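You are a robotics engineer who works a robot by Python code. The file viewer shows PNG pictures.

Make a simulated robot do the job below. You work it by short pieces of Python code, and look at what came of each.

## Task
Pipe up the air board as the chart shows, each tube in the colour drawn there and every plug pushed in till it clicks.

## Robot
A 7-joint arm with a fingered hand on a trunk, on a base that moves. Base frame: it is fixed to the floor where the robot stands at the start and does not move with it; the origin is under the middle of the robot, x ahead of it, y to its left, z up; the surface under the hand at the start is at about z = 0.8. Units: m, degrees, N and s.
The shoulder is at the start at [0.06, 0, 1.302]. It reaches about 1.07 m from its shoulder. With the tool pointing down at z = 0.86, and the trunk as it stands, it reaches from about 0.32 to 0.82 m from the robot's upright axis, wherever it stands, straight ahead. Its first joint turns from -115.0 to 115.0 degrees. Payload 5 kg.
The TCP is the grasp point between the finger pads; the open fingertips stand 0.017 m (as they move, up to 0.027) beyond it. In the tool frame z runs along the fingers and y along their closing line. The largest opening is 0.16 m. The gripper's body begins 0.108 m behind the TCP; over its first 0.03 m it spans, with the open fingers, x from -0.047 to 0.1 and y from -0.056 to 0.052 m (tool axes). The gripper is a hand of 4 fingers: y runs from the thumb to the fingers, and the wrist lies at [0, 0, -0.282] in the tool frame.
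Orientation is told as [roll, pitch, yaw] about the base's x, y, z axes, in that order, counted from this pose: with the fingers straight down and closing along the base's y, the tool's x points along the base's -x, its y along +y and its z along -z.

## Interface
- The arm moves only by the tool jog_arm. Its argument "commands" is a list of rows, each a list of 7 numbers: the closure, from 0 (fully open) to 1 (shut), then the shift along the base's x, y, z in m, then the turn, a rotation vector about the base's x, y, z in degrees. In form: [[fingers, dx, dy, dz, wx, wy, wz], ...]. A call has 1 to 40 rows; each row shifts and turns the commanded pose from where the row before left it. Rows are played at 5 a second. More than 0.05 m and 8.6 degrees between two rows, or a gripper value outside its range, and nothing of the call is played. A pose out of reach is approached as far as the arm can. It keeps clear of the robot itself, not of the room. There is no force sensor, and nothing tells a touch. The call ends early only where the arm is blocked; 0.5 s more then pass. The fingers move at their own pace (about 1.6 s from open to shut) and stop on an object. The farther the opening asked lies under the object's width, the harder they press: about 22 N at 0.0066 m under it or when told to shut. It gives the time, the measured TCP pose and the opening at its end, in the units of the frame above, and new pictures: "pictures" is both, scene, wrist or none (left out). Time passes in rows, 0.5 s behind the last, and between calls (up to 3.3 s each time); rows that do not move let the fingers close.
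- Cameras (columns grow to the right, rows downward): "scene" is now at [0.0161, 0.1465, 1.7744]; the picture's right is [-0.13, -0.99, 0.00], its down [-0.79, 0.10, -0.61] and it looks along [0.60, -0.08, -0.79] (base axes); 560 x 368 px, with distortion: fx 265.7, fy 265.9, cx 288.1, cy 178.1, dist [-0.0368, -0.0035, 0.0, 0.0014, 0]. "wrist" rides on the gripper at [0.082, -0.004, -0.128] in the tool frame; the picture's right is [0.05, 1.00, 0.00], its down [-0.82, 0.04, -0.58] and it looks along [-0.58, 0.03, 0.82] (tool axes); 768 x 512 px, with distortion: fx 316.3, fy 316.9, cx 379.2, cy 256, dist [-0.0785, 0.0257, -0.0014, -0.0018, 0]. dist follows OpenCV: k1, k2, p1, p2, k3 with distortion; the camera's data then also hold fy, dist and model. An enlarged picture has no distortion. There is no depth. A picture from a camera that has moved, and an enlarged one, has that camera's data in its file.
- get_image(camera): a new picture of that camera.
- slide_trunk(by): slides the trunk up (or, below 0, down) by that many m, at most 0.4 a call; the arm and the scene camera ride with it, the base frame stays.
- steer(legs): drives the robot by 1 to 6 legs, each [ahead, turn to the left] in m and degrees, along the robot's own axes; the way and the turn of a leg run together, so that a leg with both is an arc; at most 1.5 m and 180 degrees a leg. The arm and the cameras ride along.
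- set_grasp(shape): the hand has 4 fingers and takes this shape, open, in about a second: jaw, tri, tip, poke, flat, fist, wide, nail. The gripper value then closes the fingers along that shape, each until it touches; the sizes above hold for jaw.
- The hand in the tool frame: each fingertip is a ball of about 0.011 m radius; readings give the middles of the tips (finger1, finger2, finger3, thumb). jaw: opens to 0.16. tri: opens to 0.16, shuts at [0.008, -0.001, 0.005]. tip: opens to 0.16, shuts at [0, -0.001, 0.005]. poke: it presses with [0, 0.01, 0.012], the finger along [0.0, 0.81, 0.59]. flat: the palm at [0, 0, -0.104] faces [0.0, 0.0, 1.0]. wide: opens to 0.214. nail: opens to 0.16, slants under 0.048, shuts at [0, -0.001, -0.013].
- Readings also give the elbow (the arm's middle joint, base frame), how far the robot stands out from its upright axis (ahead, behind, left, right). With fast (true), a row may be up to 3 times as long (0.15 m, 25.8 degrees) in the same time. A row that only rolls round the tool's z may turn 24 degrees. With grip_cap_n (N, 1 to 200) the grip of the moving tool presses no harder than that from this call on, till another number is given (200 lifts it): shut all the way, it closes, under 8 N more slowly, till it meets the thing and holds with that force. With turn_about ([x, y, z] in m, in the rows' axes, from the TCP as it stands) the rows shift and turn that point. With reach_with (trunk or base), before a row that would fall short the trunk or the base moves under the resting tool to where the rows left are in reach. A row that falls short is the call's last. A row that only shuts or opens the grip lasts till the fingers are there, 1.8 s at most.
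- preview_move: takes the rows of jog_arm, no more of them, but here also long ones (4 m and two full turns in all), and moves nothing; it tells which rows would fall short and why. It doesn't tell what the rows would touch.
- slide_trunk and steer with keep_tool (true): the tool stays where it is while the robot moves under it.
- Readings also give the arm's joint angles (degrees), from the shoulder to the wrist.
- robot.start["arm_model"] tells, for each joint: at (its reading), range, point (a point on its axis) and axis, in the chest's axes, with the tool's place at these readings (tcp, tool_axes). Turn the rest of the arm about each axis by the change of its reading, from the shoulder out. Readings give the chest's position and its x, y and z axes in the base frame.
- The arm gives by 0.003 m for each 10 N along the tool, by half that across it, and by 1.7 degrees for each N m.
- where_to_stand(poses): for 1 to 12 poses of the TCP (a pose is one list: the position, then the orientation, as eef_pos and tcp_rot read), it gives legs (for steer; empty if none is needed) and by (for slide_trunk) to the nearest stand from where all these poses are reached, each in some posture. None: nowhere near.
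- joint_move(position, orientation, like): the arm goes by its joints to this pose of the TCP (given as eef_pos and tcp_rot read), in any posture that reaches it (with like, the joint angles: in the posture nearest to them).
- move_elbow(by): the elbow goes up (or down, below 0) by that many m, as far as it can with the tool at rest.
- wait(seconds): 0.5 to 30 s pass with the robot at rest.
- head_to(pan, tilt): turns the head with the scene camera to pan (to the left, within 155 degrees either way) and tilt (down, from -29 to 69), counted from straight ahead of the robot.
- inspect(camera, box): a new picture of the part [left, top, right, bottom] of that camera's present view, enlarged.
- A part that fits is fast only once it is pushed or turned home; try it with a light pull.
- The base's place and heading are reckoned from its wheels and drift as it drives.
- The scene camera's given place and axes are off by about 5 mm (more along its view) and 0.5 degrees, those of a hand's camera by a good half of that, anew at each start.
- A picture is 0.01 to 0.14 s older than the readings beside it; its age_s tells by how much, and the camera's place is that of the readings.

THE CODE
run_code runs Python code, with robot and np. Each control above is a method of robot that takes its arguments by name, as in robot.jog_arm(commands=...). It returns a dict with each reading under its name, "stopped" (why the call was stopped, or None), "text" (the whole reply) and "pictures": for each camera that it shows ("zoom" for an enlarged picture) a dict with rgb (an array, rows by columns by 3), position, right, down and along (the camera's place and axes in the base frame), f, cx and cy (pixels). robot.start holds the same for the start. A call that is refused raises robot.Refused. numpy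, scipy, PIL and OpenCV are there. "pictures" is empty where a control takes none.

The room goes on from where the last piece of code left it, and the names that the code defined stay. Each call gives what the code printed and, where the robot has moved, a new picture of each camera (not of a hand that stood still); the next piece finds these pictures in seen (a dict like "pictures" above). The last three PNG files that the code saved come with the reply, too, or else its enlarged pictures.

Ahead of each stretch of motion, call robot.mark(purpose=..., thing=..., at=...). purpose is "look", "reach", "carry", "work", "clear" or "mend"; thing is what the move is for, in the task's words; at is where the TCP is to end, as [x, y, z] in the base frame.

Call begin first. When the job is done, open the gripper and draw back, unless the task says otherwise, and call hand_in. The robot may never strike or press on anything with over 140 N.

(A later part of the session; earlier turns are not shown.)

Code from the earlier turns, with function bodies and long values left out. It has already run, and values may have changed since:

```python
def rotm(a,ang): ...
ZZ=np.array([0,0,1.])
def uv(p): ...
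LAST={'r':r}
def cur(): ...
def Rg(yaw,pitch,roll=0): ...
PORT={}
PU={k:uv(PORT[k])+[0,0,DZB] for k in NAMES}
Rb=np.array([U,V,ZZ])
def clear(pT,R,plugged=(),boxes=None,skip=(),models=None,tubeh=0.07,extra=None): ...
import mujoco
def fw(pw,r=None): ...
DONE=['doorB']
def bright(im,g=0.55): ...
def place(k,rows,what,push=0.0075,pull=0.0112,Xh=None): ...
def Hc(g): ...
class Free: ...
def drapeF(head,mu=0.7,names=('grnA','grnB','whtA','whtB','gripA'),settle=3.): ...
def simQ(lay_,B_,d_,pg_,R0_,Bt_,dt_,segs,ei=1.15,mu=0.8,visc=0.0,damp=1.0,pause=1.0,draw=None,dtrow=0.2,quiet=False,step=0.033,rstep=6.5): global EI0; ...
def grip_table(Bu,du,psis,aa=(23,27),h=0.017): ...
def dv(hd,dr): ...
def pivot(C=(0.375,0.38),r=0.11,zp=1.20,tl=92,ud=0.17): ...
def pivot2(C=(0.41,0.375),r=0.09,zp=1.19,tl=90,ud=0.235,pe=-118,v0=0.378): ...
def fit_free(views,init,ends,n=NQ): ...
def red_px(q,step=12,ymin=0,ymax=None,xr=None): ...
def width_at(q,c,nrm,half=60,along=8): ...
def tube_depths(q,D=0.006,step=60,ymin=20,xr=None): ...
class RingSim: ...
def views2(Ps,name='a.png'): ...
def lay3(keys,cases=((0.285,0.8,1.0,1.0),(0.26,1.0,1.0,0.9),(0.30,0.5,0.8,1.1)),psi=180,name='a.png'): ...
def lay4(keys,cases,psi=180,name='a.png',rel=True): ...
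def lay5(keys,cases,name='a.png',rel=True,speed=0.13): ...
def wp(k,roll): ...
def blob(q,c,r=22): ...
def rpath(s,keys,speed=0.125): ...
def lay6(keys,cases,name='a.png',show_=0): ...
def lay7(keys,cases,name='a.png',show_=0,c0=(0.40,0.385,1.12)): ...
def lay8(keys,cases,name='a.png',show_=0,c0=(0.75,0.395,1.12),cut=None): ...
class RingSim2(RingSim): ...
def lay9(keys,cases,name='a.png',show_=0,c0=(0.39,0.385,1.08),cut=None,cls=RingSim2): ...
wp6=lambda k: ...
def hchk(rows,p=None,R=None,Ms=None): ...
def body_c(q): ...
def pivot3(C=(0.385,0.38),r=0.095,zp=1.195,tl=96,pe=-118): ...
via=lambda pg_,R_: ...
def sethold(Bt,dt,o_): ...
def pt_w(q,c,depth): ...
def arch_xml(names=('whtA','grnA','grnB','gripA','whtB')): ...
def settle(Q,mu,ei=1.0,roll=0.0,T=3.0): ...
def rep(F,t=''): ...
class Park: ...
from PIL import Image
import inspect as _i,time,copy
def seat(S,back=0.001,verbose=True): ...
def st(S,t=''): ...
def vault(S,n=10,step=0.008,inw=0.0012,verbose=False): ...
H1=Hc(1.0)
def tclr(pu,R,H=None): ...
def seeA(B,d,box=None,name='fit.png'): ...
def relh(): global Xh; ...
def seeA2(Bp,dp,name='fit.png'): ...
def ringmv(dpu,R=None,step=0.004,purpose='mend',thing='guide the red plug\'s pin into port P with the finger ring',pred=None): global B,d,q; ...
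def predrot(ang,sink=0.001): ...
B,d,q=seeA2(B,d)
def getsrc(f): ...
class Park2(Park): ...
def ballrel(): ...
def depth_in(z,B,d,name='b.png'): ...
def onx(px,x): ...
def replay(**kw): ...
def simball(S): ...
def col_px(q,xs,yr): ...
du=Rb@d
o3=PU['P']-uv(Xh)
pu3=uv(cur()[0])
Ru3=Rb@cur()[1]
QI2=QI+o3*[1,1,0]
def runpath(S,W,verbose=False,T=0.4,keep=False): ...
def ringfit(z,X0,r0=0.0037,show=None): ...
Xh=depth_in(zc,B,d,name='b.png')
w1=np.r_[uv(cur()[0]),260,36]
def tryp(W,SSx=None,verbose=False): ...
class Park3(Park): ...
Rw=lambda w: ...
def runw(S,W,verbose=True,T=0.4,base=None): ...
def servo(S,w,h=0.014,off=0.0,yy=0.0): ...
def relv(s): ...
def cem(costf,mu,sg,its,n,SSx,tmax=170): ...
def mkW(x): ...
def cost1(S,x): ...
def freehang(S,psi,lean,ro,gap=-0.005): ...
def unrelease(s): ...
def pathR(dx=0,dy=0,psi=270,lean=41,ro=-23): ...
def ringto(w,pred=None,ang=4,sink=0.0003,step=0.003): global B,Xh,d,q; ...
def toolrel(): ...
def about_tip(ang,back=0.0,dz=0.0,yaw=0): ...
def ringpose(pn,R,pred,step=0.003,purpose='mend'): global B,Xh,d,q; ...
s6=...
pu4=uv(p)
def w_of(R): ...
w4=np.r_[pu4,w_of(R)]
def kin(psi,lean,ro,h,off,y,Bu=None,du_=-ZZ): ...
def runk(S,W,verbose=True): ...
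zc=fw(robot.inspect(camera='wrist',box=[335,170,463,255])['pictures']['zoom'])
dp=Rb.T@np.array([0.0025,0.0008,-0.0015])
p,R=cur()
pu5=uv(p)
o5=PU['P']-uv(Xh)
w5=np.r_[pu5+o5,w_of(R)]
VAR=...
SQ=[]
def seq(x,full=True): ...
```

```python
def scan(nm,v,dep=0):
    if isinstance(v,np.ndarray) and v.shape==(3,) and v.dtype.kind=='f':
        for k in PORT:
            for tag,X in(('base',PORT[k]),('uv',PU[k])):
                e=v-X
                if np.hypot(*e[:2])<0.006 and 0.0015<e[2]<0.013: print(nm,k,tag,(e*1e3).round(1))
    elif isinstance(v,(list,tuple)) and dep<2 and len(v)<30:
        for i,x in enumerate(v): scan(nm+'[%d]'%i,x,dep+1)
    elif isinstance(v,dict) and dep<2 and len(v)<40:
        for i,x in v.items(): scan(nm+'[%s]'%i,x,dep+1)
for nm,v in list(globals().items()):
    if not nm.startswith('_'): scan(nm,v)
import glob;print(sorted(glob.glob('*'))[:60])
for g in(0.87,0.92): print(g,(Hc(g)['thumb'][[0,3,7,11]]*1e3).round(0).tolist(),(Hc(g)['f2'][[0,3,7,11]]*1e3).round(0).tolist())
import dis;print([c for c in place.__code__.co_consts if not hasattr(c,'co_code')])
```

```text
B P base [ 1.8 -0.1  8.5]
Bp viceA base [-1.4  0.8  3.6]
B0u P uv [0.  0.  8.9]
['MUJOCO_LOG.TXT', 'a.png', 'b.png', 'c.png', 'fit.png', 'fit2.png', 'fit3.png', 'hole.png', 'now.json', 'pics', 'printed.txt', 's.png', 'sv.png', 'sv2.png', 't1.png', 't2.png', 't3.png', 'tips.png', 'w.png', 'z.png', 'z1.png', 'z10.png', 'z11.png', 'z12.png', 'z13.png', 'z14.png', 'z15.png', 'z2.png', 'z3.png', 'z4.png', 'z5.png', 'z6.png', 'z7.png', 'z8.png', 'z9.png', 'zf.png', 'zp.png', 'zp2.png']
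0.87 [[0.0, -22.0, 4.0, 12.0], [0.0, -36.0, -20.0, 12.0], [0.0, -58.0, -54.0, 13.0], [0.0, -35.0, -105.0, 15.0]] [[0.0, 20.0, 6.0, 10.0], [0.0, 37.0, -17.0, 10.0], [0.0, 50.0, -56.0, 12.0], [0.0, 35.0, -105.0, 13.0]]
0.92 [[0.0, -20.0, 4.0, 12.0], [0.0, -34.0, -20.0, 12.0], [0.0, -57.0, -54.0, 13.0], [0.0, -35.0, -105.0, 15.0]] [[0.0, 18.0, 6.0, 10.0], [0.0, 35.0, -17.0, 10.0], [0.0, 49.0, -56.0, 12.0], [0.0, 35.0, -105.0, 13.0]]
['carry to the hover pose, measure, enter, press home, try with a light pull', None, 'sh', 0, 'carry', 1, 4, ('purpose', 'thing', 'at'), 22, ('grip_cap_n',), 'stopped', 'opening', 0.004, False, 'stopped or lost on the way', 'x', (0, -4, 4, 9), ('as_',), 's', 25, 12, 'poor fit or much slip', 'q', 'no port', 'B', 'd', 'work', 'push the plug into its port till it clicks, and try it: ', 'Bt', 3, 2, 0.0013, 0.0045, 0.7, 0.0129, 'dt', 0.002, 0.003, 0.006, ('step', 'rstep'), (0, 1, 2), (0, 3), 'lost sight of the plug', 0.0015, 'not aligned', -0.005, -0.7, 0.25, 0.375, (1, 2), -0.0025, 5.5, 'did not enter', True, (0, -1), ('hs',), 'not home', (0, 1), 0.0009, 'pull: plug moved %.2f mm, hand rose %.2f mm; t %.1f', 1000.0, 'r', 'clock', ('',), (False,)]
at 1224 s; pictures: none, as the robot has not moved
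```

```python
t0=time.time()
VAR2=(dict(ch=0.0002,rh=0.0031,fr=0.001,fd=0.001,mup=0.5,mur=0.8),dict(ch=0.0002,rh=0.0034,fr=0.001,fd=0.001,mup=0.7,mur=0.8))
for kw in VAR2:
    S=Park3(QI2,pu3+o3,Ru3,mu=0.35,ei=1.15,du=du,stop=0.0041,**kw);S.mvg(w1[:3]+o3,Rw(w1),-0.005,0.4);S.d0=copy.copy(S.d)
    runw(S,pathR()[:4]+[tuple(w5-np.r_[o3,0,0,0]+[0,0.0005,0,0,0,0])+(-0.005,0.4)],verbose=False);S.rest(0.3);print(S.rel());S.d0=copy.copy(S.d);SQ.append(S)
for S in SQ:
    f=lambda *dv:tuple(w5+np.array(dv)*[1e-3,1e-3,1e-3,1,1,1])+(-0.005,0.4)
    runk(S,[f(0,-3,0,0,0,0),f(0,-6,0,0,0,0),f(0,-8,0,0,0,0),f(0,-8,5,0,0,0),f(0,-8,10,0,0,0),f(0,0,10,0,0,0)]);print()
print(time.time()-t0)
```

```text
tip [ 0.1  0.2 -3.9] head 6 droop 85 | a 36 skew 30 h 13.9 off 18.1 y 3.9 gap -4.9
tip [ 0.2  0.5 -3.9] head 15 droop 85 | a 36 skew 30 h 14.1 off 18.1 y 3.8 gap -4.9
    tip [ 0.2 -0.  -3.1] head 58 droop 82 | a 43 skew 29 h 15.2 off 18.7 y 3.4 gap -5.0
    tip [ 0.1 -0.1 -2.2] head 68 droop 79 | a 47 skew 29 h 15.9 off 20.1 y 2.7 gap -5.0
    tip [ 0.8 -1.  -1. ] head 69 droop 77 | a 49 skew 29 h 15.7 off 20.5 y 2.7 gap -5.0
    tip [ 2.5 -4.   3.9] head 54 droop 79 | a 45 skew 31 h 14.5 off 19.1 y 4.0 gap -4.9
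    tip [ 2.5 -4.   8.9] head 54 droop 79 | a 45 skew 31 h 14.4 off 19.1 y 4.0 gap -5.0
    tip [2.5 3.5 8.8] head 51 droop 79 | a 44 skew 32 h 14.3 off 19.0 y 4.0 gap -4.9

    tip [ 0.3 -0.1 -3.2] head 57 droop 82 | a 42 skew 29 h 15.2 off 18.7 y 3.4 gap -5.0
    tip [ 0.2 -0.1 -2.2] head 67 droop 79 | a 47 skew 29 h 15.9 off 20.1 y 2.7 gap -5.0
    tip [ 0.2 -0.2 -1.5] head 70 droop 77 | a 49 skew 29 h 16.3 off 21.1 y 2.2 gap -5.0
    tip [ 2.3 -4.1  3.8] head 55 droop 79 | a 45 skew 31 h 14.5 off 19.0 y 4.0 gap -4.9
    tip [ 2.3 -4.1  8.8] head 55 droop 79 | a 45 skew 31 h 14.4 off 19.0 y 4.0 gap -5.0
    tip [2.3 3.6 8.8] head 53 droop 80 | a 45 skew 31 h 14.3 off 19.0 y 4.0 gap -4.9

    tip [ 0.4 -0.1 -3.2] head 56 droop 82 | a 42 skew 29 h 15.3 off 18.6 y 3.4 gap -5.0
    tip [ 0.2 -0.3 -2.3] head 67 droop 79 | a 46 skew 29 h 16.0 off 19.9 y 2.7 gap -5.0
    tip [ 0.7 -0.7 -1.2] head 69 droop 77 | a 49 skew 29 h 16.1 off 20.6 y 2.5 gap -5.0
    tip [ 2.7 -3.9  3.7] head 53 droop 79 | a 46 skew 32 h 14.8 off 19.1 y 4.0 gap -5.0
    tip [ 2.6 -4.   8.7] head 53 droop 79 | a 45 skew 32 h 14.7 off 19.1 y 4.0 gap -5.0
    tip [2.5 3.7 8.7] head 52 droop 79 | a 45 skew 32 h 14.7 off 19.0 y 4.0 gap -4.9

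    tip [ 0.3  0.1 -3.1] head 58 droop 82 | a 43 skew 29 h 15.2 off 18.8 y 3.4 gap -5.0
    tip [ 0.2  0.  -2.2] head 68 droop 79 | a 47 skew 29 h 15.9 off 20.2 y 2.7 gap -5.0
    tip [ 0.2 -0.1 -1.5] head 70 droop 77 | a 49 skew 29 h 16.4 off 21.2 y 2.2 gap -5.0
    tip [ 2.7 -4.   3.6] head 52 droop 79 | a 45 skew 32 h 14.7 off 19.1 y 4.0 gap -5.0
    tip [ 2.7 -4.   8.8] head 52 droop 79 | a 45 skew 32 h 14.6 off 19.1 y 4.0 gap -5.0
    tip [2.6 3.5 8.7] head 50 droop 79 | a 45 skew 32 h 14.5 off 19.0 y 4.0 gap -4.9

    tip [ 0.5 -0.1 -3.2] head 56 droop 82 | a 43 skew 29 h 15.3 off 18.6 y 3.5 gap -5.0
    tip [ 0.4 -0.3 -2.3] head 67 droop 79 | a 47 skew 29 h 16.0 off 19.9 y 2.8 gap -5.0
    tip [ 0.3 -0.3 -1.7] head 70 droop 77 | a 49 skew 29 h 16.5 off 21.0 y 2.3 gap -5.0
    tip [ 2.7 -3.9  3.6] head 53 droop 79 | a 46 skew 32 h 14.9 off 19.1 y 3.9 gap -4.9
    tip [ 2.9 -3.8  8.7] head 52 droop 78 | a 46 skew 32 h 14.8 off 19.2 y 4.0 gap -5.0
    tip [2.8 3.7 8.6] head 50 droop 79 | a 45 skew 32 h 14.7 off 19.1 y 4.0 gap -4.9

30.611711025238037
at 1224 s; pictures: none, as the robot has not moved
```

```python
t0=time.time();S=SQ[1]
for psi,lean,ro in((240,35,-25),(215,35,-25),(240,20,-25),(240,50,-25),(270,50,-25),(270,15,-25),(300,35,-25),(330,35,-25),(240,35,0),(215,50,0),(270,35,-45),(240,35,-45)):
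    e=np.array([w5[0],w5[1],w5[2]+0.03,psi,lean,ro]);W=[tuple(w5+[0,0,0.012,0,0,0])+(-0.005,0.3),tuple(e)+(-0.005,0.9),tuple(e)+(-0.005,0.3),tuple(w5+[0,0,0.012,0,0,0])+(-0.005,0.9)]
    o=runk(S,W,verbose=False);print((psi,lean,ro),{k:round(float(o[2][k]),1) for k in('a','sk','h','off','y','droop')},'back: h %.1f'%o[3]['h'])
print(time.time()-t0)
```

```text
(240, 35, -25) {'a': 39.5, 'sk': 27.8, 'h': 13.2, 'off': 19.4, 'y': 5.9, 'droop': 85.3} back: h 16.4
(215, 35, -25) {'a': 48.8, 'sk': 48.5, 'h': 22.2, 'off': 30.2, 'y': 11.7, 'droop': 64.3} back: h 32.2
(240, 20, -25) {'a': 36.6, 'sk': 29.1, 'h': 12.6, 'off': 20.1, 'y': 7.3, 'droop': 74.8} back: h 18.5
(240, 50, -25) {'a': 38.8, 'sk': 30.3, 'h': 14.9, 'off': 19.1, 'y': 5.1, 'droop': 78.6} back: h 15.7
(270, 50, -25) {'a': 42.0, 'sk': 30.5, 'h': 15.0, 'off': 18.5, 'y': 3.7, 'droop': 80.9} back: h 14.8
(270, 15, -25) {'a': 38.5, 'sk': 27.8, 'h': 13.3, 'off': 18.7, 'y': 4.6, 'droop': 68.9} back: h 14.5
(300, 35, -25) {'a': 44.7, 'sk': 31.9, 'h': 14.9, 'off': 19.0, 'y': 4.0, 'droop': 79.3} back: h 14.2
(330, 35, -25) {'a': 43.3, 'sk': 32.4, 'h': 14.7, 'off': 19.1, 'y': 4.2, 'droop': 79.9} back: h 13.4
(240, 35, 0) {'a': 35.9, 'sk': 30.3, 'h': 14.7, 'off': 19.6, 'y': 6.4, 'droop': 59.7} back: h 17.3
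(215, 50, 0) {'a': 38.5, 'sk': 38.2, 'h': 17.1, 'off': 23.8, 'y': 11.2, 'droop': 50.3} back: h 21.7
(270, 35, -45) {'a': 44.4, 'sk': 31.9, 'h': 15.0, 'off': 19.0, 'y': 4.0, 'droop': 75.0} back: h 14.6
(240, 35, -45) {'a': 41.5, 'sk': 30.8, 'h': 14.3, 'off': 19.1, 'y': 4.6, 'droop': 74.8} back: h 15.0
42.23411273956299
at 1224 s; pictures: none, as the robot has not moved
```

```python
def with_h(S,dh):
    S.d=copy.copy(S.d0);b=S.m.body('r').id;S.d.xfrc_applied[b,2]=-1.5
    S.mvg(w5[:3]+[0,0,dh*1e-3],Rw(w5),-0.005,0.5);S.d.xfrc_applied[b,2]=0;S.rest(0.2);return copy.copy(S.d)
def setmu(S,mu):
    for nm in('h','th','fi'): S.m.geom_friction[S.m.geom_bodyid==S.m.body(nm).id,0]=mu
t0=time.time();S=SQ[1]
for dh in(8,14,20):
    setmu(S,0.9);D_=with_h(S,dh);print('dh',dh,S.rel())
    for mu in(0.8,1.2):
      for gap in(0.014,0.018):
        setmu(S,mu);S.d=copy.copy(D_);e=w5[:3]+[0,0,dh*1e-3+0.03];S.mvg(e,Rw(w5),-0.005,0.4);S.mvg(e,Rw(w5),gap,0.5);S.rest(0.5);r1=S.rel().split('|')[1];S.mvg(e,Rw(w5),0,0.8,cap=15);print('  mu',mu,r1,' -> ',S.rel().split('|')[1])
setmu(S,0.9);print(time.time()-t0)
```

```text
dh 8 tip [ 0.1  0.3 -3.3] head 23 droop 86 | a 37 skew 29 h 21.5 off 18.0 y 3.6 gap -5.0
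  mu 0.8  a 38 skew 37 h 14.6 off 15.6 y 5.2 gap 14.0  ->   a 39 skew 28 h 16.1 off 15.9 y 2.1 gap 0.1
  mu 0.8  a 38 skew 38 h 13.0 off 14.8 y 5.0 gap 18.0  ->   a 39 skew 28 h 15.4 off 15.9 y 2.2 gap 0.1
  mu 1.2  a 38 skew 37 h 15.4 off 16.0 y 5.6 gap 14.0  ->   a 40 skew 29 h 13.0 off 16.4 y 2.7 gap 0.1
  mu 1.2  a 38 skew 38 h 13.8 off 15.2 y 5.6 gap 18.0  ->   a 40 skew 29 h 12.1 off 16.4 y 2.8 gap 0.1
dh 14 tip [ 0.2  0.2 -3.1] head 26 droop 86 | a 37 skew 29 h 27.4 off 17.7 y 3.6 gap -5.0
  mu 0.8  a 39 skew 35 h 20.3 off 14.7 y 4.2 gap 14.0  ->   a 39 skew 27 h 19.3 off 15.4 y 1.4 gap 0.0
  mu 0.8  a 39 skew 36 h 18.6 off 13.9 y 4.2 gap 18.0  ->   a 39 skew 26 h 19.4 off 15.3 y 1.2 gap 0.1
  mu 1.2  a 39 skew 36 h 20.4 off 15.1 y 4.7 gap 14.0  ->   a 39 skew 28 h 17.8 off 15.6 y 1.7 gap 0.1
  mu 1.2  a 39 skew 37 h 18.8 off 14.5 y 4.9 gap 18.0  ->   a 39 skew 27 h 16.7 off 15.6 y 1.8 gap 0.1
dh 20 tip [ 0.2 -0.2 -3. ] head 50 droop 86 | a 39 skew 28 h 33.6 off 15.8 y 3.6 gap -5.0
  mu 0.8  a 39 skew 34 h 29.6 off 15.3 y 5.3 gap 14.0  ->   a 39 skew 29 h 31.5 off 15.1 y 2.2 gap 0.0
  mu 0.8  a 39 skew 35 h 28.3 off 14.8 y 5.8 gap 18.0  ->   a 39 skew 28 h 28.9 off 15.4 y 1.5 gap 0.0
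  mu 1.2  a 38 skew 34 h 27.9 off 15.2 y 5.3 gap 14.0  ->   a 37 skew 27 h 24.8 off 15.5 y 1.5 gap 0.0
  mu 1.2  a 38 skew 35 h 26.5 off 14.7 y 5.6 gap 18.0  ->   a 37 skew 26 h 23.0 off 15.3 y 1.2 gap 0.1
28.797295570373535
at 1224 s; pictures: none, as the robot has not moved
```

```python
t0=time.time()
f=lambda *dv:tuple(w5+np.array(dv)*[1e-3,1e-3,1e-3,1,1,1])+(-0.005,0.4)
for adv in(4,6):
  for S in SQ:
    o=runk(S,[f(0,adv/2,-0.5,0,0,0),f(0,adv,-1,0,0,0),f(0,adv,4,0,0,0),f(0,adv,9,0,0,0)],verbose=False);print(adv,[(round(r['e'][2],1),round(r['droop']),round(r['h'],1)) for r in o])
print(time.time()-t0)
for S in SQ[:3]:
  for psi,lean,ro in((230,35,-25),(220,35,-15),(225,40,-5)):
    e=np.array([w5[0],w5[1]+0.003,w5[2]+0.025,psi,lean,ro]);W=[tuple(w5+[0,0,0.012,0,0,0])+(-0.005,0.3),tuple(e)+(-0.005,1.2),tuple(e)+(-0.005,0.3),tuple(w5+[0,0,0.025,0,0,0])+(-0.005,1.2)]
    o=runk(S,W,verbose=False);print((psi,lean,ro),{k:round(float(o[2][k]),1) for k in('a','sk','h','off','y','droop')},'back: h %.1f'%o[3]['h'],S.pts()[-1].round(3))
print(time.time()-t0)
```

```text
4 [(np.float64(-3.8), 84, np.float64(12.3)), (np.float64(-3.6), 79, np.float64(10.1)), (np.float64(2.0), 83, np.float64(12.9)), (np.float64(7.5), 82, np.float64(13.1))]
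4 [(np.float64(-3.8), 84, np.float64(12.3)), (np.float64(-3.6), 78, np.float64(10.1)), (np.float64(1.6), 84, np.float64(12.8)), (np.float64(7.4), 82, np.float64(13.1))]
4 [(np.float64(-3.9), 84, np.float64(12.4)), (np.float64(-3.7), 79, np.float64(10.3)), (np.float64(1.7), 83, np.float64(12.9)), (np.float64(7.3), 82, np.float64(13.2))]
4 [(np.float64(-3.8), 83, np.float64(12.2)), (np.float64(-3.6), 78, np.float64(9.9)), (np.float64(0.8), 85, np.float64(12.5)), (np.float64(7.1), 82, np.float64(13.4))]
4 [(np.float64(-3.8), 84, np.float64(12.5)), (np.float64(-3.6), 79, np.float64(10.2)), (np.float64(1.2), 85, np.float64(12.9)), (np.float64(7.2), 82, np.float64(13.5))]
6 [(np.float64(-3.7), 82, np.float64(11.5)), (np.float64(-3.3), 73, np.float64(8.4)), (np.float64(-0.5), 80, np.float64(11.8)), (np.float64(6.2), 84, np.float64(13.7))]
6 [(np.float64(-3.7), 82, np.float64(11.5)), (np.float64(-3.4), 72, np.float64(8.4)), (np.float64(-0.5), 77, np.float64(11.4)), (np.float64(6.1), 84, np.float64(13.7))]
6 [(np.float64(-3.8), 82, np.float64(11.7)), (np.float64(-3.5), 73, np.float64(8.7)), (np.float64(-0.0), 81, np.float64(11.7)), (np.float64(6.6), 83, np.float64(13.6))]
6 [(np.float64(-3.7), 81, np.float64(11.4)), (np.float64(-3.4), 72, np.float64(8.3)), (np.float64(-1.0), 77, np.float64(11.9)), (np.float64(5.3), 84, np.float64(14.5))]
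6 [(np.float64(-3.8), 82, np.float64(11.7)), (np.float64(-3.3), 73, np.float64(8.5)), (np.float64(-0.8), 78, np.float64(11.8)), (np.float64(5.7), 84, np.float64(14.3))]
31.170875787734985
(230, 35, -25) {'a': 39.7, 'sk': 31.4, 'h': 13.5, 'off': 21.6, 'y': 8.7, 'droop': 82.6} back: h 18.8 [0.491 0.475 0.786]
(220, 35, -15) {'a': 56.4, 'sk': 50.4, 'h': 24.0, 'off': 31.9, 'y': 9.6, 'droop': 50.7} back: h 32.2 [0.487 0.476 0.788]
(225, 40, -5) {'a': 39.5, 'sk': 37.9, 'h': 17.0, 'off': 22.5, 'y': 9.1, 'droop': 57.1} back: h 21.1 [0.495 0.475 0.786]
(230, 35, -25) {'a': 39.4, 'sk': 28.3, 'h': 13.3, 'off': 21.1, 'y': 8.3, 'droop': 85.1} back: h 18.7 [0.494 0.475 0.786]
(220, 35, -15) {'a': 45.5, 'sk': 45.8, 'h': 20.5, 'off': 27.2, 'y': 11.1, 'droop': 58.1} back: h 28.2 [0.488 0.476 0.788]
(225, 40, -5) {'a': 36.5, 'sk': 33.3, 'h': 15.4, 'off': 21.4, 'y': 8.9, 'droop': 61.5} back: h 20.0 [0.496 0.475 0.786]
(230, 35, -25) {'a': 39.4, 'sk': 28.1, 'h': 13.4, 'off': 20.9, 'y': 8.2, 'droop': 85.2} back: h 18.9 [0.494 0.475 0.786]
(220, 35, -15) {'a': 36.8, 'sk': 34.3, 'h': 15.1, 'off': 22.2, 'y': 9.9, 'droop': 70.7} back: h 21.2 [0.485 0.475 0.787]
(225, 40, -5) {'a': 36.3, 'sk': 33.0, 'h': 15.1, 'off': 21.2, 'y': 8.7, 'droop': 61.8} back: h 19.7 [0.496 0.475 0.786]
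70.31042695045471
at 1224 s; pictures: none, as the robot has not moved
```

```python
s7=s6.replace("""w+='<geom type="box" pos="%f %f %f" size="0.004 0.004 0.002" contype="1" conaffinity="0"/>'%(c[0],c[1],c[2]-stop-0.002)""","""w+='<body name="stp" pos="%f %f %f" gravcomp="1"><joint name="stp" type="slide" axis="0 0 -1" frictionloss="12" damping="20" armature="0.5" solreffriction="0.004 1" solimpfriction="0.999 0.9999 0.001"/><geom type="box" size="0.004 0.004 0.002" contype="1" conaffinity="0" mass="0.01"/></body>'%(c[0],c[1],c[2]-stop-0.002)""")
s7=s7.replace("s.d.qpos[7+4*i:11+4*i]","s.d.qpos[8+4*i:12+4*i]")
ns={};exec(s7,globals(),ns);Park3.__init__=ns['__init__']
VAR=(dict(ch=0,rh=0.00345,mup=1.0,mur=0.75),dict(ch=0,rh=0.00345,mup=0.6,mur=1.1),dict(ch=0.0002,rh=0.0032,fr=0.001,fd=0.001,mup=0.5,mur=0.9))
SQ=[];t0=time.time()
for kw in VAR:
    S=Park3(QI2,pu3+o3,Ru3,mu=0.35,ei=1.15,du=du,stop=0.0041,**kw);S.mvg(w1[:3]+o3,Rw(w1),-0.005,0.4);print(S.rel());S.d0=copy.copy(S.d)
    runw(S,pathR()[:4]+[tuple(w5-np.r_[o3,0,0,0]+[0,0.0005,0,0,0,0])+(-0.005,0.4)],verbose=False);S.rest(0.3);print(S.rel());S.d0=copy.copy(S.d);SQ.append(S)
def fork(S,dh,ro,gap,lean=35,dx=0,dy=0,verbose=True):
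    S.d=with_h(S,dh);r=relv(S);h0=r['h']
    of={-0.005:12.5,0.002:9,0.005:6,0.008:4}[gap];e=np.array(kin(270,lean,ro,h0-1.5,of,1.0))+[dx*1e-3,dy*1e-3,0,0,0,0]
    S.mvg(e[:3],Rw(e),gap,0.7);S.rest(0.2);o=[S.rel()]
    for k in(1,2): S.mvg(e[:3]-[0,0,0.007*k],Rw(e),gap,0.5);o.append(S.rel())
    if verbose: print('\n'.join('     '+x for x in o))
    return relv(S)
for S in SQ[:2]:
    for ro,gap in((-18,0.005),(-10,0.005),(-18,-0.005)): print(ro,gap);fork(S,24,ro,gap)
print(time.time()-t0)
```

```text
tip [ 1.7  0.2 -3.3] head -9 droop 63 | a 37 skew 27 h 22.4 off 17.6 y 3.1 gap -4.9
tip [ 0.5  0.6 -4.1] head 14 droop 85 | a 36 skew 30 h 14.4 off 18.2 y 3.9 gap -5.0
tip [ 1.9 -0.  -3.8] head -10 droop 63 | a 36 skew 27 h 23.0 off 17.5 y 3.0 gap -5.0
tip [ 0.4  0.7 -4.3] head 17 droop 85 | a 37 skew 30 h 14.6 off 18.1 y 3.9 gap -4.9
tip [ 0.7 -0.1 -2.5] head -11 droop 63 | a 36 skew 27 h 21.1 off 17.4 y 3.0 gap -4.9
tip [ 0.1  0.3 -4. ] head 10 droop 85 | a 36 skew 30 h 14.1 off 18.1 y 3.8 gap -4.9
-18 0.005
     tip [ 0.7 -0.1 -2.6] head -54 droop 85 | a 31 skew 21 h 35.5 off 9.4 y -0.5 gap 5.0
     tip [ 0.7 -0.4 -4.6] head -55 droop 81 | a 28 skew 23 h 30.0 off 11.0 y -1.5 gap 5.1
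     tip [ 0.7 -0.4 -4.6] head -62 droop 78 | a 24 skew 23 h 22.5 off 12.3 y -0.9 gap 5.0
-10 0.005
     tip [ 0.8 -0.4 -3.2] head -49 droop 83 | a 30 skew 15 h 35.8 off 10.3 y -1.9 gap 5.0
     tip [ 0.8 -0.3 -4.5] head -50 droop 83 | a 30 skew 14 h 30.4 off 9.5 y -1.2 gap 5.1
     tip [ 0.8 -0.3 -4.6] head -61 droop 80 | a 26 skew 15 h 22.8 off 11.4 y -1.0 gap 5.3
-18 -0.005
     tip [ 0.5 -0.3 -4.4] head -122 droop 89 | a 34 skew 17 h 37.5 off 13.1 y 2.0 gap -5.0
     tip [ 0.5 -0.3 -4.6] head -76 droop 87 | a 32 skew 19 h 30.4 off 14.5 y 1.1 gap -5.0
     tip [ 0.5 -0.2 -4.6] head -70 droop 84 | a 29 skew 20 h 22.7 off 15.9 y 0.7 gap -5.0
-18 0.005
     tip [ 1.  -0.2 -1.7] head -53 droop 84 | a 30 skew 22 h 33.5 off 9.7 y -0.6 gap 5.0
     tip [ 0.6 -0.1 -7.9] head -50 droop 84 | a 30 skew 22 h 32.8 off 9.7 y -1.2 gap 4.5
     tip [ -0.4   0.3 -12.9] head -68 droop 87 | a 32 skew 19 h 31.2 off 8.8 y -0.3 gap 5.5
-10 0.005
     tip [ 0.9 -0.5 -2.3] head -50 droop 82 | a 29 skew 15 h 33.8 off 10.5 y -2.0 gap 5.0
     tip [ 0.7 -0.4 -6.3] head -42 droop 85 | a 32 skew 14 h 31.4 off 8.4 y -1.2 gap 4.9
     tip [ 0.7 -0.7 -8.6] head -61 droop 80 | a 26 skew 15 h 25.8 off 11.1 y -1.1 gap 5.2
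-18 -0.005
     tip [ 0.6 -0.2 -4.2] head -103 droop 89 | a 34 skew 18 h 36.3 off 13.6 y 1.9 gap -5.0
     tip [ 0.6 -0.1 -5.9] head -64 droop 88 | a 33 skew 19 h 30.9 off 14.0 y 0.9 gap -5.5
     tip [  0.4   0.1 -12.1] head -63 droop 87 | a 33 skew 19 h 30.0 off 14.5 y 0.6 gap -5.6
36.23389506340027
at 1224 s; pictures: none, as the robot has not moved
```

```python
XA0=np.array([-7,0,-1,0,13, 0,6,-2.5,-5,13, 3,13,-4,-10,13, 6,15,-4,-10,18, 0,0,19],float)
def seqA(x,push=True):
    W=[];gp=x[22]*1e-3
    for i,g in enumerate((-0.005,gp*0.5,gp,gp)):
        v=x[5*i:5*i+5];W.append(tuple(w5+np.array([v[0]*1e-3,v[1]*1e-3,v[2]*1e-3,x[20]*min(1,(i+1)/2),v[3],v[4]]))+(g,0.3))
    e=np.array(W[-1][:6]);W.append(tuple(e+[x[21]*1e-3,0,-0.0005,0,0,0])+(0,0.3,18))
    if push: W.append(tuple(e+[x[21]*1e-3,0,-0.006,0,0,0])+(0,0.3,18))
    return W
def ballz(w,gap):
    Ru=Rw(w);return min((np.array(w[:3])+Ru@np.array(b))[2] for b in([0,max(gap,0)/2+0.0095,0.006],[0,-max(gap,0)/2-0.012,0.004]))-0.0108-0.861
def costA(S,x):
    W=seqA(x);o=runk(S,W,verbose=False);c=0
    for r in o[:4]: c+=0.25*min(max(r['e'][2]+3.2,0),6)
    r=o[4];c+=0.35*min(abs(r['off']-1),12)+0.1*min(max(r['sk']-12,0),25)+0.08*max(84-r['droop'],0)
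    r=o[5];c+=min(r['e'][2]+9.5,12)*0.7+(20 if r['off']<-8 or abs(r['y'])>10 else 0)
    c+=max(0.002-min(ballz(W[2],W[2][6]),ballz(W[3],W[3][6])),0)*1500+max(-ballz(W[5],0.015),0)*700
    return min(c,45)
for S in SQ: runk(S,seqA(XA0));print(costA(S,XA0))
print([round(ballz(w,max(w[6],0.015 if i>3 else 0))*1e3,1) for i,w in enumerate(seqA(XA0))])
sgA=np.array([2.5,2,1.2,4,4]*4+[8,1.5,1.0]);muA,sgA,alA=cem(costA,XA0,sgA,8,16,SQ,tmax=130)
```

```text
tip [ 0.9  0.6 -3.3] head 6 droop 71 | a 37 skew 32 h 15.1 off 18.4 y 4.2 gap -4.9
    tip [ 2.4  1.7 -0.2] head 6 droop 71 | a 32 skew 31 h 8.5 off 13.5 y 1.4 gap 9.4
    tip [ 4.1 -7.9  3.8] head -7 droop 68 | a 21 skew 34 h 2.2 off -2.1 y 1.3 gap 18.9
    tip [  8.6 -85.7  50. ] head -57 droop -12 | a -83 skew 30 h 66.0 off -6.7 y -35.9 gap 19.0
    tip [  7.2 -88.8   6.7] head -66 droop -1 | a -69 skew 23 h 68.3 off 15.1 y -24.2 gap 1.1
    tip [  6.6 -88.5   6.5] head -67 droop -1 | a -69 skew 22 h 68.1 off 9.4 y -24.5 gap 0.0
45
    tip [ 1.1  0.7 -3.6] head 6 droop 71 | a 37 skew 32 h 15.3 off 18.4 y 4.1 gap -4.9
    tip [ 1.2  0.4 -2.7] head -2 droop 73 | a 29 skew 29 h 9.9 off 13.2 y 0.7 gap 9.5
    tip [ 1.2  0.6 -1.6] head -10 droop 73 | a 22 skew 28 h 6.0 off 6.8 y -0.7 gap 19.0
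    tip [ 2.6  0.5 -0.4] head -7 droop 76 | a 23 skew 21 h 4.4 off 4.2 y -1.6 gap 19.3
    tip [ 2.5  0.6 -0.5] head -10 droop 81 | a 23 skew 16 h 4.2 off 4.1 y -0.3 gap 14.6
    tip [ 0.8 -0.  -5.8] head -46 droop 84 | a 21 skew 11 h 3.7 off 4.2 y -0.5 gap 13.7
10.683398030313203
    tip [ 0.5  0.1 -3.3] head 2 droop 71 | a 36 skew 31 h 14.4 off 18.4 y 4.3 gap -4.9
    tip [ 0.4  0.1 -2.3] head -6 droop 74 | a 28 skew 28 h 9.0 off 13.2 y 0.6 gap 9.5
    tip [ 4.7 -2.3  2. ] head 1 droop 68 | a 25 skew 34 h 4.1 off 2.8 y 1.3 gap 19.0
    tip [  2.4 -86.3  69.2] head -56 droop 12 | a -56 skew 34 h 45.6 off -64.6 y -37.8 gap 19.0
    tip [  7.1 -89.5  41. ] head -59 droop 1 | a -68 skew 31 h 64.0 off -20.2 y -36.4 gap 1.1
    tip [  6.  -91.6   6.4] head -68 droop -1 | a -68 skew 21 h 71.4 off 9.1 y -24.6 gap 0.0
45
[np.float64(5.9), np.float64(3.1), np.float64(0.4), np.float64(1.9), np.float64(1.7), np.float64(-3.8)]
0 mean-c 38.1 best 22.2 [22.7 20.7 22.4] [ -6.7  -1.4  -1.6  -1.5  13.1  -2.    6.9  -1.9  -4.1  12.4   3.6  14.3  -4.  -13.4  11.4   5.3  15.8  -3.6  -8.   17.9  -5.9  -0.4  19.6] 53s
1 mean-c 45.0 best 20.8 [21.1 20.5 20.2] [ -6.7  -1.3  -1.6  -1.9  11.1  -1.6   8.6  -1.2  -4.   11.4   2.5  13.7  -4.3 -11.3  11.2   6.4  17.7  -3.3  -6.5  17.4 -14.4   1.2  18.6] 101s
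2 mean-c 30.2 best 11.0 [11.3 10.5 10.4] [ -6.6   0.8  -1.8  -2.2   8.5  -2.4   9.5  -0.8  -1.9   8.4   5.3  13.4  -4.4  -7.8   9.5   6.4  18.4  -3.1  -8.4  19.1 -19.3   0.9  19.2] 149s
at 1224 s; pictures: none, as the robot has not moved
```

```python
for S,mu in zip(SQ,(0.9,0.9,0.9)): setmu(S,mu);S.dh=with_h(S,27);print(S.rel())
for S,mu in zip(SQ,(0.8,0.9,0.85)): setmu(S,mu)
def seqF(x):
    psi,lean,ro,gap,of,yy,dx,dy=x;gap=np.clip(gap,0,8)*1e-3;e=np.array(kin(psi,lean,ro,37,of,yy));D_=np.array([dx*1e-3,dy*1e-3,-0.007,0,0,0])
    return [tuple(e)+(gap,0.6),tuple(e+D_)+(gap,0.4),tuple(e+2*D_)+(gap,0.4)]
def runF(S,W,verbose=False):
    S.d=copy.copy(S.dh);o=[]
    for w in W:
        S.mvg(np.array(w[:3]),Rw(w),w[6],w[7],cap=w[8] if len(w)>8 else 22);o.append(relv(S))
        if verbose: print('   ',S.rel())
    return o
def costF(S,x):
    o=runF(S,seqF(x));r=o[-1];return min(r['e'][2]+13,16)+0.25*min(abs(o[1]['off']),20)+0.5*min(max(o[0]['e'][2]+3,0),6)+0.05*min(90-r['droop'],30)+(20 if r['off']<-8 else 0)
muF,sgF,alF=cem(costF,[275,26,-20,5.5,7,0,0,0],[12,6,6,1.5,3,2,1.2,1.2],8,16,SQ,tmax=130)
```

```text
tip [ 0.4 -0.3 -2.4] head 67 droop 84 | a 41 skew 27 h 40.5 off 13.4 y 3.8 gap -5.0
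tip [ 0.4 -0.2 -3.1] head 69 droop 84 | a 41 skew 27 h 41.2 off 13.5 y 3.9 gap -5.0
tip [ 0.2 -0.2 -2.2] head 70 droop 84 | a 41 skew 27 h 40.4 off 13.4 y 3.7 gap -5.0
0 mean-c 7.7 best 5.6 [7.7 2.4 2.8] [276.   25.5 -17.8   5.6   5.7   1.9   0.6  -0.3] 45s
1 mean-c 7.7 best 5.6 [7.7 2.4 2.8] [275.8  24.2 -17.4   5.7   5.6   1.9   0.1  -0.6] 90s
2 mean-c 7.7 best 5.6 [7.7 2.4 2.8] [274.2  22.6 -16.2   6.1   4.7   1.8  -0.   -0.7] 134s
at 1224 s; pictures: none, as the robot has not moved
```

```python
for r in alF[:4]: print(round(r[0],1),r[1].round(1),r[2].round(1))
for S in SQ: runF(S,seqF(alF[0][1]),True);print()
# where does the tube touch the thumb in the yaw swing
S=SQ[2];setmu(S,0.85)
def contacts(S):
    hp=S.d.body('h').xpos;hR=S.d.body('h').xmat.reshape(3,3);f=np.zeros(6);cs={};ids=[S.m.body(n).id for n in('h','th','fi')]
    for i in range(S.d.ncon):
        c=S.d.contact[i];b1,b2=S.m.geom_bodyid[c.geom1],S.m.geom_bodyid[c.geom2]
        if b1 in ids or b2 in ids: mujoco.mj_contactForce(S.m,S.d,i,f);k=tuple((hR.T@(c.pos-hp)*1e3).round().astype(int).tolist());cs[k]=round(float(cs.get(k,0)+f[0]),2)
    return cs
S.d=copy.copy(S.d0);print(contacts(S))
for w in [(0,0,12,270,35,-25),(0,3,25,245,35,-20),(0,3,25,230,35,-17),(0,3,25,220,35,-15),(0,3,25,210,35,-15),(0,3,25,240,35,-20),(0,0,30,270,35,-25),(0,0,30,275,25,-20)]:
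    e=np.r_[w5[:3]+np.array(w[:3])*1e-3,w[3:]];S.mvg(e[:3],Rw(e),-0.005,0.7);S.rest(0.2);print(w,S.rel(),contacts(S))
```

```text
5.6 [257.1  23.7 -13.1   6.    6.4   5.5   1.3  -0.4] [7.7 2.4 2.8]
5.8 [271.1  20.5 -18.6   5.8   5.3   0.8  -0.7   0.5] [7.2 3.  4.4]
6.7 [272.4  23.3 -17.2   5.5   4.8   1.5  -1.2   0.2] [7.3 5.  6.6]
6.9 [298.2  22.7 -19.1   5.9   4.4   0.6  -0.   -2.4] [10.1  2.1  2. ]
    tip [ 0.6  0.6 -2. ] head -35 droop 82 | a 21 skew 21 h 34.9 off 9.7 y 0.1 gap 6.0
    tip [ 0.6  0.1 -6.9] head -27 droop 82 | a 22 skew 21 h 32.9 off 8.4 y -1.4 gap 5.8
    tip [ 0.9 -0.7 -8.5] head -51 droop 79 | a 17 skew 22 h 26.8 off 10.7 y -1.5 gap 6.4

    tip [ 0.6  0.1 -4.4] head -49 droop 83 | a 19 skew 19 h 37.2 off 10.5 y 1.1 gap 6.0
    tip [ 0.6  0.1 -7.1] head -26 droop 82 | a 22 skew 21 h 33.2 off 8.2 y -1.3 gap 5.8
    tip [ -0.3   0.3 -12.8] head -78 droop 88 | a 22 skew 14 h 31.8 off 8.2 y 1.9 gap 8.5

    tip [ 0.3  0.1 -2.7] head -44 droop 82 | a 20 skew 20 h 35.5 off 10.0 y 0.4 gap 6.0
    tip [ 0.4 -0.2 -7. ] head -33 droop 82 | a 21 skew 21 h 32.9 off 8.6 y -1.1 gap 5.8
    tip [ -0.3   0.  -12.7] head -85 droop 87 | a 21 skew 14 h 31.5 off 8.9 y 1.9 gap 8.1

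{(7, 7, -3): 1.0, (-3, -13, -25): 0.1, (-13, -45, -66): 0.39}
(0, 0, 12, 270, 35, -25) tip [1.6 2.6 9. ] head 48 droop 82 | a 43 skew 31 h 15.2 off 18.6 y 3.7 gap -5.0 {(1, -8, -15): 0.06, (6, 8, -4): 0.16, (7, 8, -4): 0.04, (-4, -13, -24): 0.06, (-13, -45, -66): 0.64}
(0, 3, 25, 245, 35, -20) tip [ 9.   0.1 22.5] head 2 droop 82 | a 39 skew 27 h 13.9 off 18.9 y 4.9 gap -4.9 {(-13, -45, -66): 0.4}
(0, 3, 25, 230, 35, -17) tip [20.9 -8.3 24.6] head -32 droop 73 | a 38 skew 34 h 15.0 off 22.1 y 9.5 gap -5.0 {(7, 13, -9): 0.15, (-13, -45, -61): 0.26}
(0, 3, 25, 220, 35, -15) tip [ 41.  -20.3  36. ] head -33 droop 52 | a 52 skew 50 h 23.9 off 31.8 y 11.2 gap -5.0 {(7, 22, -22): 0.12, (-13, -46, -49): 0.25}
(0, 3, 25, 210, 35, -15) tip [ 51.6 -31.   48.7] head -35 droop 39 | a 73 skew 58 h 33.3 off 42.6 y 5.8 gap -5.0 {(7, 27, -34): 0.1, (-13, -35, -41): 0.28}
(0, 3, 25, 240, 35, -20) tip [60.4  3.2 54.8] head 4 droop 34 | a 93 skew 57 h 40.6 off 47.0 y 0.2 gap -4.9 {(7, 30, -41): 0.12, (7, 29, -41): 0.08, (-13, -35, -38): 0.39}
(0, 0, 30, 270, 35, -25) tip [45.1 33.  62.3] head 42 droop 31 | a 106 skew 53 h 44.3 off 46.2 y -3.2 gap -5.0 {(6, 30, -45): 0.27, (-11, -45, -36): 0.63}
(0, 0, 30, 275, 25, -20) tip [42.  31.2 76.2] head 46 droop 18 | a 110 skew 51 h 44.8 off 44.8 y -4.2 gap -5.1 {(6, 30, -46): 0.3, (-10, -47, -35): 0.8}
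at 1224 s; pictures: none, as the robot has not moved
```

```python
for psi in(215,225,235,245):
    o=[]
    for lean,ro,hh in((35,-5,15),(35,-15,15),(45,-5,15),(35,-5,38),(25,-5,30)):
        w=kin(psi,lean,ro,hh,15,2);c=clear(np.array(w[:3]),Rb.T@Rw(w),DONE,models=[H1]);o.append('%d %s/%s t%d'%(c[0]*1e3,c[1],c[2][-5:],tclr(w[:3],Rb.T@Rw(w))))
    print(psi,o)
t0=time.time()
for S,mu in zip(SQ,(0.8,1.1,0.9)): setmu(S,mu)
for psi,lean,ro in((230,38,-8),(240,45,-8)):
  for S in SQ:
    W=[kin((270+psi)/2,(35+lean)/2,(ro-25)/2,13.5,17.5,4)+(-0.005,0.6),kin(psi,lean,ro,13,17,3)+(-0.005,0.6),kin(psi,lean,ro,25,16.5,3)+(-0.005,0.6),kin(psi,lean,ro,38,13,2)+(-0.005,0.6)]
    S.d=copy.copy(S.d0)
    for w in W: S.mvg(np.array(w[:3]),Rw(w),w[6],w[7]);print('  ',S.rel(),contacts(S))
    print()
print(time.time()-t0)
```

```text
215 ['-6 f3/ yelB t9', '-8 f3/ yelB t9', '-1 f3/ yelB t12', '-4 f3/ yelB t1', '-7 f3/ yelB t1']
225 ['10 f3/bcap t15', '-6 f3/bcap t14', '11 f2/Pblk t17', '12 f2/ redB t17', '9 f2/ redB t14']
235 ['11 f2/Pblk t19', '0 f3/bcap t18', '11 f2/Pblk t22', '16 f2/ redB t22', '13 f2/ redB t18']
245 ['11 f2/Pblk t25', '8 f2/Pblk t25', '11 f2/Pblk t26', '22 f2/ redB t20', '19 f2/ redB t14']
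   tip [ 0.8  0.1 -4.2] head -24 droop 85 | a 36 skew 22 h 14.0 off 18.1 y 2.2 gap -4.9 {(5, -6, -8): 0.41, (-13, -44, -66): 0.29}
   tip [ 0.7 -0.5 -4.3] head -70 droop 80 | a 33 skew 17 h 12.0 off 19.3 y 0.4 gap -4.9 {(5, -8, -10): 0.42, (-13, -43, -66): 0.23}
   tip [11.3 -6.8 10.9] head -46 droop 69 | a 36 skew 29 h 13.5 off 19.5 y 6.3 gap -4.9 {(7, 9, -5): 0.14, (-13, -44, -64): 0.3}
   tip [23.1 -6.2 27.5] head -38 droop 63 | a 39 skew 35 h 15.4 off 22.8 y 10.0 gap -4.9 {(7, 14, -10): 0.14, (-13, -45, -61): 0.32}

   tip [ 0.8  0.1 -4.4] head -21 droop 85 | a 37 skew 22 h 14.2 off 18.0 y 2.1 gap -4.9 {(-13, -44, -66): 0.2}
   tip [ 0.7 -0.6 -4.5] head -69 droop 80 | a 33 skew 17 h 12.3 off 19.2 y 0.5 gap -4.9 {(5, -8, -9): 0.49, (-13, -43, -66): 0.22}
   tip [10.9 -6.7 10.7] head -47 droop 70 | a 35 skew 28 h 13.4 off 19.4 y 6.3 gap -4.9 {(7, 9, -5): 0.14, (-13, -44, -65): 0.31}
   tip [22.1 -6.1 26.9] head -39 droop 65 | a 39 skew 34 h 15.0 off 22.5 y 10.0 gap -4.9 {(7, 13, -10): 0.14, (-13, -44, -62): 0.31}

   tip [ 0.3 -0.1 -4.1] head -31 droop 85 | a 36 skew 21 h 13.6 off 17.9 y 2.2 gap -4.9 {(4, -6, -8): 0.43, (-13, -44, -66): 0.28}
   tip [ 0.3 -0.2 -3.9] head -74 droop 81 | a 33 skew 16 h 11.5 off 19.3 y 0.4 gap -4.9 {(5, -8, -10): 0.44, (-13, -43, -67): 0.22}
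   tip [11.8 -6.8 11.5] head -46 droop 69 | a 36 skew 29 h 13.1 off 19.7 y 6.8 gap -4.9 {(7, 10, -6): 0.14, (-13, -44, -65): 0.3}
   tip [23.4 -6.2 28.1] head -38 droop 63 | a 39 skew 35 h 14.9 off 23.1 y 10.5 gap -4.9 {(7, 14, -11): 0.14, (-13, -45, -62): 0.31}

   tip [ 0.6  0.3 -4.3] head -29 droop 85 | a 39 skew 22 h 13.7 off 18.6 y 2.1 gap -4.9 {(4, -7, -9): 0.46, (-13, -44, -67): 0.22}
   tip [ 0.8 -0.6 -4.2] head -70 droop 76 | a 36 skew 19 h 10.6 off 20.7 y 0.1 gap -4.9 {(5, -9, -12): 0.17, (-13, -43, -68): 0.34}
   tip [ 9.5 -5.9 11.4] head -51 droop 67 | a 36 skew 29 h 10.7 off 19.1 y 5.6 gap -5.0 {(7, 9, -5): 0.13, (-13, -44, -67): 0.36}
   tip [16.4 -3.  25.8] head -44 droop 65 | a 38 skew 32 h 11.4 off 20.8 y 7.7 gap -4.9 {(7, 11, -7): 0.17, (-13, -44, -66): 0.35}

   tip [ 0.7  0.2 -4.5] head -26 droop 85 | a 39 skew 22 h 13.9 off 18.3 y 2.1 gap -4.9 {(4, -6, -8): 0.65, (-13, -44, -67): 0.26}
   tip [ 0.8 -0.7 -4.5] head -69 droop 77 | a 36 skew 18 h 11.1 off 20.5 y 0.2 gap -4.9 {(5, -9, -11): 0.52}
   tip [ 9.2 -5.9 10.8] head -51 droop 68 | a 36 skew 29 h 11.1 off 19.0 y 5.5 gap -5.0 {(7, 8, -4): 0.15, (-13, -44, -67): 0.35}
   tip [16.  -3.1 25.2] head -45 droop 66 | a 38 skew 31 h 11.7 off 20.6 y 7.5 gap -4.9 {(7, 11, -7): 0.17, (-13, -44, -66): 0.33}

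   tip [ 0.4 -0.1 -4.1] head -38 droop 85 | a 38 skew 21 h 13.2 off 18.4 y 2.3 gap -4.9 {(-13, -44, -67): 0.18}
   tip [ 0.3 -0.3 -3.8] head -74 droop 78 | a 36 skew 17 h 10.3 off 20.5 y 0.3 gap -4.9 {(5, -9, -12): 0.6, (-13, -43, -69): 0.21}
   tip [ 9.3 -5.8 11.3] head -51 droop 68 | a 36 skew 29 h 10.6 off 19.1 y 5.6 gap -5.0 {(7, 9, -5): 0.16, (-13, -44, -68): 0.34}
   tip [16.3 -3.  25.7] head -45 droop 66 | a 38 skew 31 h 11.3 off 20.8 y 7.8 gap -4.9 {(-13, -44, -66): 0.36}

16.58911895751953
at 1224 s; pictures: none, as the robot has not moved
```

```python
t0=time.time()
for S,mu in zip(SQ,(0.8,0.9,0.8)): setmu(S,mu)
def rotw(w,ang,head,piv):
    ax=np.array([np.sin(np.radians(head)),-np.cos(np.radians(head)),0]);M=rotm(ax,np.radians(-ang));return piv+M@(w[0]-piv),M@w[1]
piv=PU['P']+[0,0,-0.001]
for head,ang in((170,38),(135,38),(170,48)):
  for S in SQ:
    S.d=copy.copy(S.d0);w=(w5[:3],Rw(w5));o=[]
    for f in(0.5,1):
        pn,Rn=rotw(w,ang*f,head,piv);pn=pn-0.001*f*ZZ;S.mvg(pn,Rn,-0.005,0.7);r=relv(S);o.append((round(r['e'][2],1),round(r['droop']),round(r['h'],1)))
    P=S.pts();t=(P[2]-P[0]);t/=np.linalg.norm(t)
    for k in(1,2,3): S.mvg(pn+t*0.008*k,Rn,-0.005,0.4);r=relv(S);o.append((round(r['e'][2],1),round(r['droop']),round(r['h'],1)))
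    print(head,ang,np.array(o).tolist())
print(time.time()-t0,w_of(Rb.T@Rn))
```

```text
170 38 [[-3.9, 66.0, 14.3], [-2.9, 50.0, 12.3], [-2.8, 50.0, 19.6], [-2.6, 49.0, 28.1], [0.7, 49.0, 32.1]]
170 38 [[-4.1, 66.0, 14.5], [-3.0, 50.0, 12.3], [0.0, 47.0, 17.7], [5.2, 49.0, 17.1], [11.1, 48.0, 17.3]]
170 38 [[-3.3, 68.0, 12.7], [-2.0, 51.0, 10.2], [3.3, 48.0, 11.5], [9.3, 49.0, 11.5], [15.8, 49.0, 11.9]]
135 38 [[-4.0, 67.0, 14.1], [-2.6, 47.0, 12.2], [-2.2, 46.0, 19.7], [1.1, 49.0, 21.2], [6.5, 49.0, 21.0]]
135 38 [[-4.2, 68.0, 14.4], [-2.6, 46.0, 12.3], [1.2, 47.0, 15.0], [6.7, 48.0, 14.9], [12.4, 48.0, 14.8]]
135 38 [[-3.3, 69.0, 13.1], [-1.6, 46.0, 11.1], [4.2, 46.0, 11.5], [10.0, 46.0, 11.5], [15.7, 46.0, 11.6]]
170 48 [[-3.5, 61.0, 14.0], [-1.7, 39.0, 11.3], [1.2, 36.0, 17.1], [4.1, 38.0, 16.7], [11.8, 35.0, 17.7]]
170 48 [[-3.8, 61.0, 14.3], [-1.6, 38.0, 11.4], [2.4, 36.0, 13.2], [7.9, 35.0, 14.8], [19.6, 27.0, 19.8]]
170 48 [[-3.0, 64.0, 12.3], [-0.5, 36.0, 10.9], [3.6, 36.0, 11.1], [9.2, 35.0, 12.9], [19.5, 28.0, 17.4]]
30.549049139022827 [270.4799  43.4348  22.2801]
at 1224 s; pictures: none, as the robot has not moved
```

```python
for S,mu in zip(SQ,(0.7,0.8,0.75)): setmu(S,mu)
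def seqF(x):
    psi,lean,ro,gap,of,yy,dx,dy=x;gap=np.clip(gap,0,11.5)*1e-3;e=np.array(kin(psi,lean,ro,37,of,yy));D_=np.array([dx*1e-3,dy*1e-3,-0.0075,0,0,0])
    return [tuple(e)+(gap,0.6),tuple(e+D_)+(gap,0.4),tuple(e+2*D_)+(gap,0.4)]
muF,sgF,alF=cem(costF,[272,21,-20,9,2.5,2,0.5,0],[10,4,5,1.2,2.5,2,1.0,1.0],8,16,SQ,tmax=130)
for r in alF[:5]: print(round(r[0],1),r[1].round(1),r[2].round(1))
for S in SQ: runF(S,seqF(alF[0][1]),True);print()
```

```text
0 mean-c 7.9 best 6.9 [10.3  1.7  2. ] [268.3  18.5 -18.9   9.1   2.5   1.7  -0.6  -0.3] 44s
1 mean-c 7.9 best 6.9 [10.3  1.7  2. ] [270.6  19.3 -17.8   8.8   2.1  -0.3  -0.1  -0.5] 85s
2 mean-c 8.4 best 6.9 [10.3  1.7  2. ] [273.8  17.1 -18.5   8.9   2.1  -0.3   0.3  -0.8] 129s
3 mean-c 7.1 best 6.4 [10.   0.9  1.2] [275.4  13.9 -17.8   8.8   2.4   0.3   0.3  -1. ] 172s
6.4 [275.7  13.7 -15.3   8.9   1.7   0.2   1.1   0.1] [10.   0.9  1.2]
6.9 [281.7  13.6 -21.2   9.2   2.5  -0.8  -0.   -1.5] [10.3  1.7  2. ]
7.0 [282.3  11.6 -20.    8.5   2.9  -0.1   0.8  -0.8] [10.6  1.4  1.6]
7.1 [273.8  17.1 -18.5   8.9   2.1  -0.3   0.3  -0.8] [10.9  1.3  1.5]
7.5 [263.2  13.5 -14.2   8.7   2.9   2.4  -0.4  -2.2] [10.3  2.5  4.1]
    tip [ 0.4  1.  -1.3] head -48 droop 86 | a 11 skew 18 h 34.1 off 5.4 y -1.0 gap 8.9
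    tip [-0.1  0.3 -5. ] head -40 droop 87 | a 11 skew 18 h 30.5 off 4.0 y -2.4 gap 10.5
    tip [-0.2 -0.5 -5.4] head -85 droop 79 | a 3 skew 15 h 22.7 off 8.0 y -1.6 gap 9.6

    tip [ 0.3  0.4 -3.4] head -56 droop 86 | a 10 skew 17 h 36.1 off 5.5 y -1.0 gap 8.9
    tip [ 0.3  0.5 -7.5] head -15 droop 88 | a 13 skew 17 h 33.0 off 2.7 y -1.6 gap 9.3
    tip [ -0.2   0.5 -12.8] head -29 droop 89 | a 13 skew 16 h 30.9 off 2.5 y -2.3 gap 10.4

    tip [ 0.1  0.3 -2.6] head -58 droop 86 | a 10 skew 17 h 35.4 off 5.3 y -1.0 gap 8.9
    tip [-0.1  0.2 -7.3] head -50 droop 89 | a 13 skew 16 h 32.9 off 2.9 y -1.4 gap 9.3
    tip [ -0.2   0.1 -12.8] head -56 droop 89 | a 13 skew 16 h 30.8 off 2.5 y -2.3 gap 10.4
at 1224 s; pictures: none, as the robot has not moved
```

```python
t0=time.time()
SW=[]
for kw in(dict(ch=0,rh=0.00345,mup=1.0,mur=0.85),dict(ch=0,rh=0.00345,mup=0.7,mur=0.75),dict(ch=0,rh=0.0032,mup=0.5,mur=0.8)):
    S=Park3(QI2,pu3+o3,Ru3,mu=0.35,ei=1.15,du=du,stop=0.0041,**kw);S.mvg(w1[:3]+o3,Rw(w1),-0.005,0.4);S.d0=copy.copy(S.d)
    runw(S,pathR()[:4]+[tuple(w5-np.r_[o3,0,0,0]+[0,0.0005,0,0,0,0])+(-0.005,0.4)],verbose=False);S.rest(0.3);print(S.rel());S.d0=copy.copy(S.d);SW.append(S)
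def seqW(x):
    psi,lean,ro,du_,dv_,dz_,sh,se,dl,dr=x;e=np.r_[PU['P']+np.array([du_,dv_,dz_])*1e-3,psi,lean,ro];t=np.array([np.cos(np.radians(sh))*np.cos(np.radians(se)),np.sin(np.radians(sh))*np.cos(np.radians(se)),np.sin(np.radians(se))])
    return [tuple((w5+e)/2+[0,0,0.001,0,0,0])+(-0.005,0.5),tuple(e)+(-0.005,0.5)]+[tuple(e+np.r_[t*0.012*k,0,dl*k/2,dr*k/2])+(-0.005,0.45) for k in(1,2)]
def costW(S,x):
    W=seqW(x);o=runk(S,W,verbose=False);c=min(max(33-o[3]['h'],0),22)*0.5+min(max(o[3]['e'][2]+2.5,0),8)*0.6+min(max(o[2]['e'][2]+2.5,0),5)*0.6
    for w in(W[1],W[3]): c+=max(-2-tclr(w[:3],Rb.T@Rw(w)),0)*0.1+max(0.003-clear(np.array(w[:3]),Rb.T@Rw(w),DONE,models=[H1])[0],0)*700
    return c
x0=[255,42,5,-16,-7,19,160,52,0,0]
for S in SW: runk(S,seqW(x0));print(costW(S,x0))
muW,sgW,alW=cem(costW,x0,[8,4,5,2.5,2.5,1.5,20,8,4,5],8,16,SW,tmax=110)
```

```text
tip [ 0.7 -0.1 -4.3] head -4 droop 84 | a 34 skew 31 h 14.1 off 18.2 y 4.1 gap -4.9
tip [ 0.4  0.7 -4.1] head 16 droop 85 | a 37 skew 30 h 14.4 off 18.2 y 3.9 gap -4.9
tip [ 0.3  0.4 -4.2] head 10 droop 85 | a 36 skew 30 h 14.3 off 18.1 y 3.9 gap -4.9
    tip [ 1.3  0.2 -4.2] head -15 droop 72 | a 36 skew 28 h 13.2 off 17.8 y 3.5 gap -4.9
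    tip [ 1.9 -0.8 -3.7] head -28 droop 59 | a 35 skew 25 h 10.8 off 18.2 y 4.6 gap -4.9
    tip [ 2.  -0.9 -3.4] head -26 droop 57 | a 35 skew 28 h 22.9 off 18.4 y 4.6 gap -5.0
    tip [-3.2  2.3  5.7] head -22 droop 55 | a 37 skew 30 h 24.7 off 18.4 y 4.2 gap -5.0
9.235470363331402
    tip [ 1.2  0.2 -4.2] head -15 droop 73 | a 36 skew 27 h 13.1 off 17.8 y 3.5 gap -5.0
    tip [ 1.9 -0.9 -3.6] head -27 droop 57 | a 35 skew 27 h 11.1 off 17.9 y 3.9 gap -5.0
    tip [-2.8  2.1  6.9] head -23 droop 54 | a 36 skew 30 h 11.8 off 18.3 y 4.2 gap -5.0
    tip [-9.3  5.1 16.8] head -22 droop 54 | a 38 skew 31 h 11.9 off 18.5 y 4.3 gap -5.0
18.65228781260978
    tip [ 1.2 -0.2 -4.1] head -18 droop 72 | a 35 skew 28 h 12.9 off 17.8 y 3.5 gap -5.0
    tip [ 1.6 -0.9 -3.5] head -31 droop 61 | a 33 skew 23 h 10.1 off 18.3 y 5.3 gap -4.7
    tip [ 1.6 -1.  -3.1] head -32 droop 60 | a 33 skew 24 h 21.3 off 19.4 y 7.0 gap -5.1
    tip [ 0.  -0.8  0.9] head -23 droop 56 | a 37 skew 29 h 30.9 off 16.8 y 5.0 gap -5.0
3.3851659717438785
0 mean-c 13.7 best 5.3 [0.  8.9 0. ] [249.7  40.7  -0.3 -16.1  -6.9  19.6 156.7  50.1  -1.3   1.9] 57s
1 mean-c 13.6 best 4.9 [0.  8.1 0. ] [250.2  39.2   7.3 -17.5  -7.4  19.6 155.3  48.3  -0.7   4.9] 111s
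at 1224 s; pictures: none, as the robot has not moved
```

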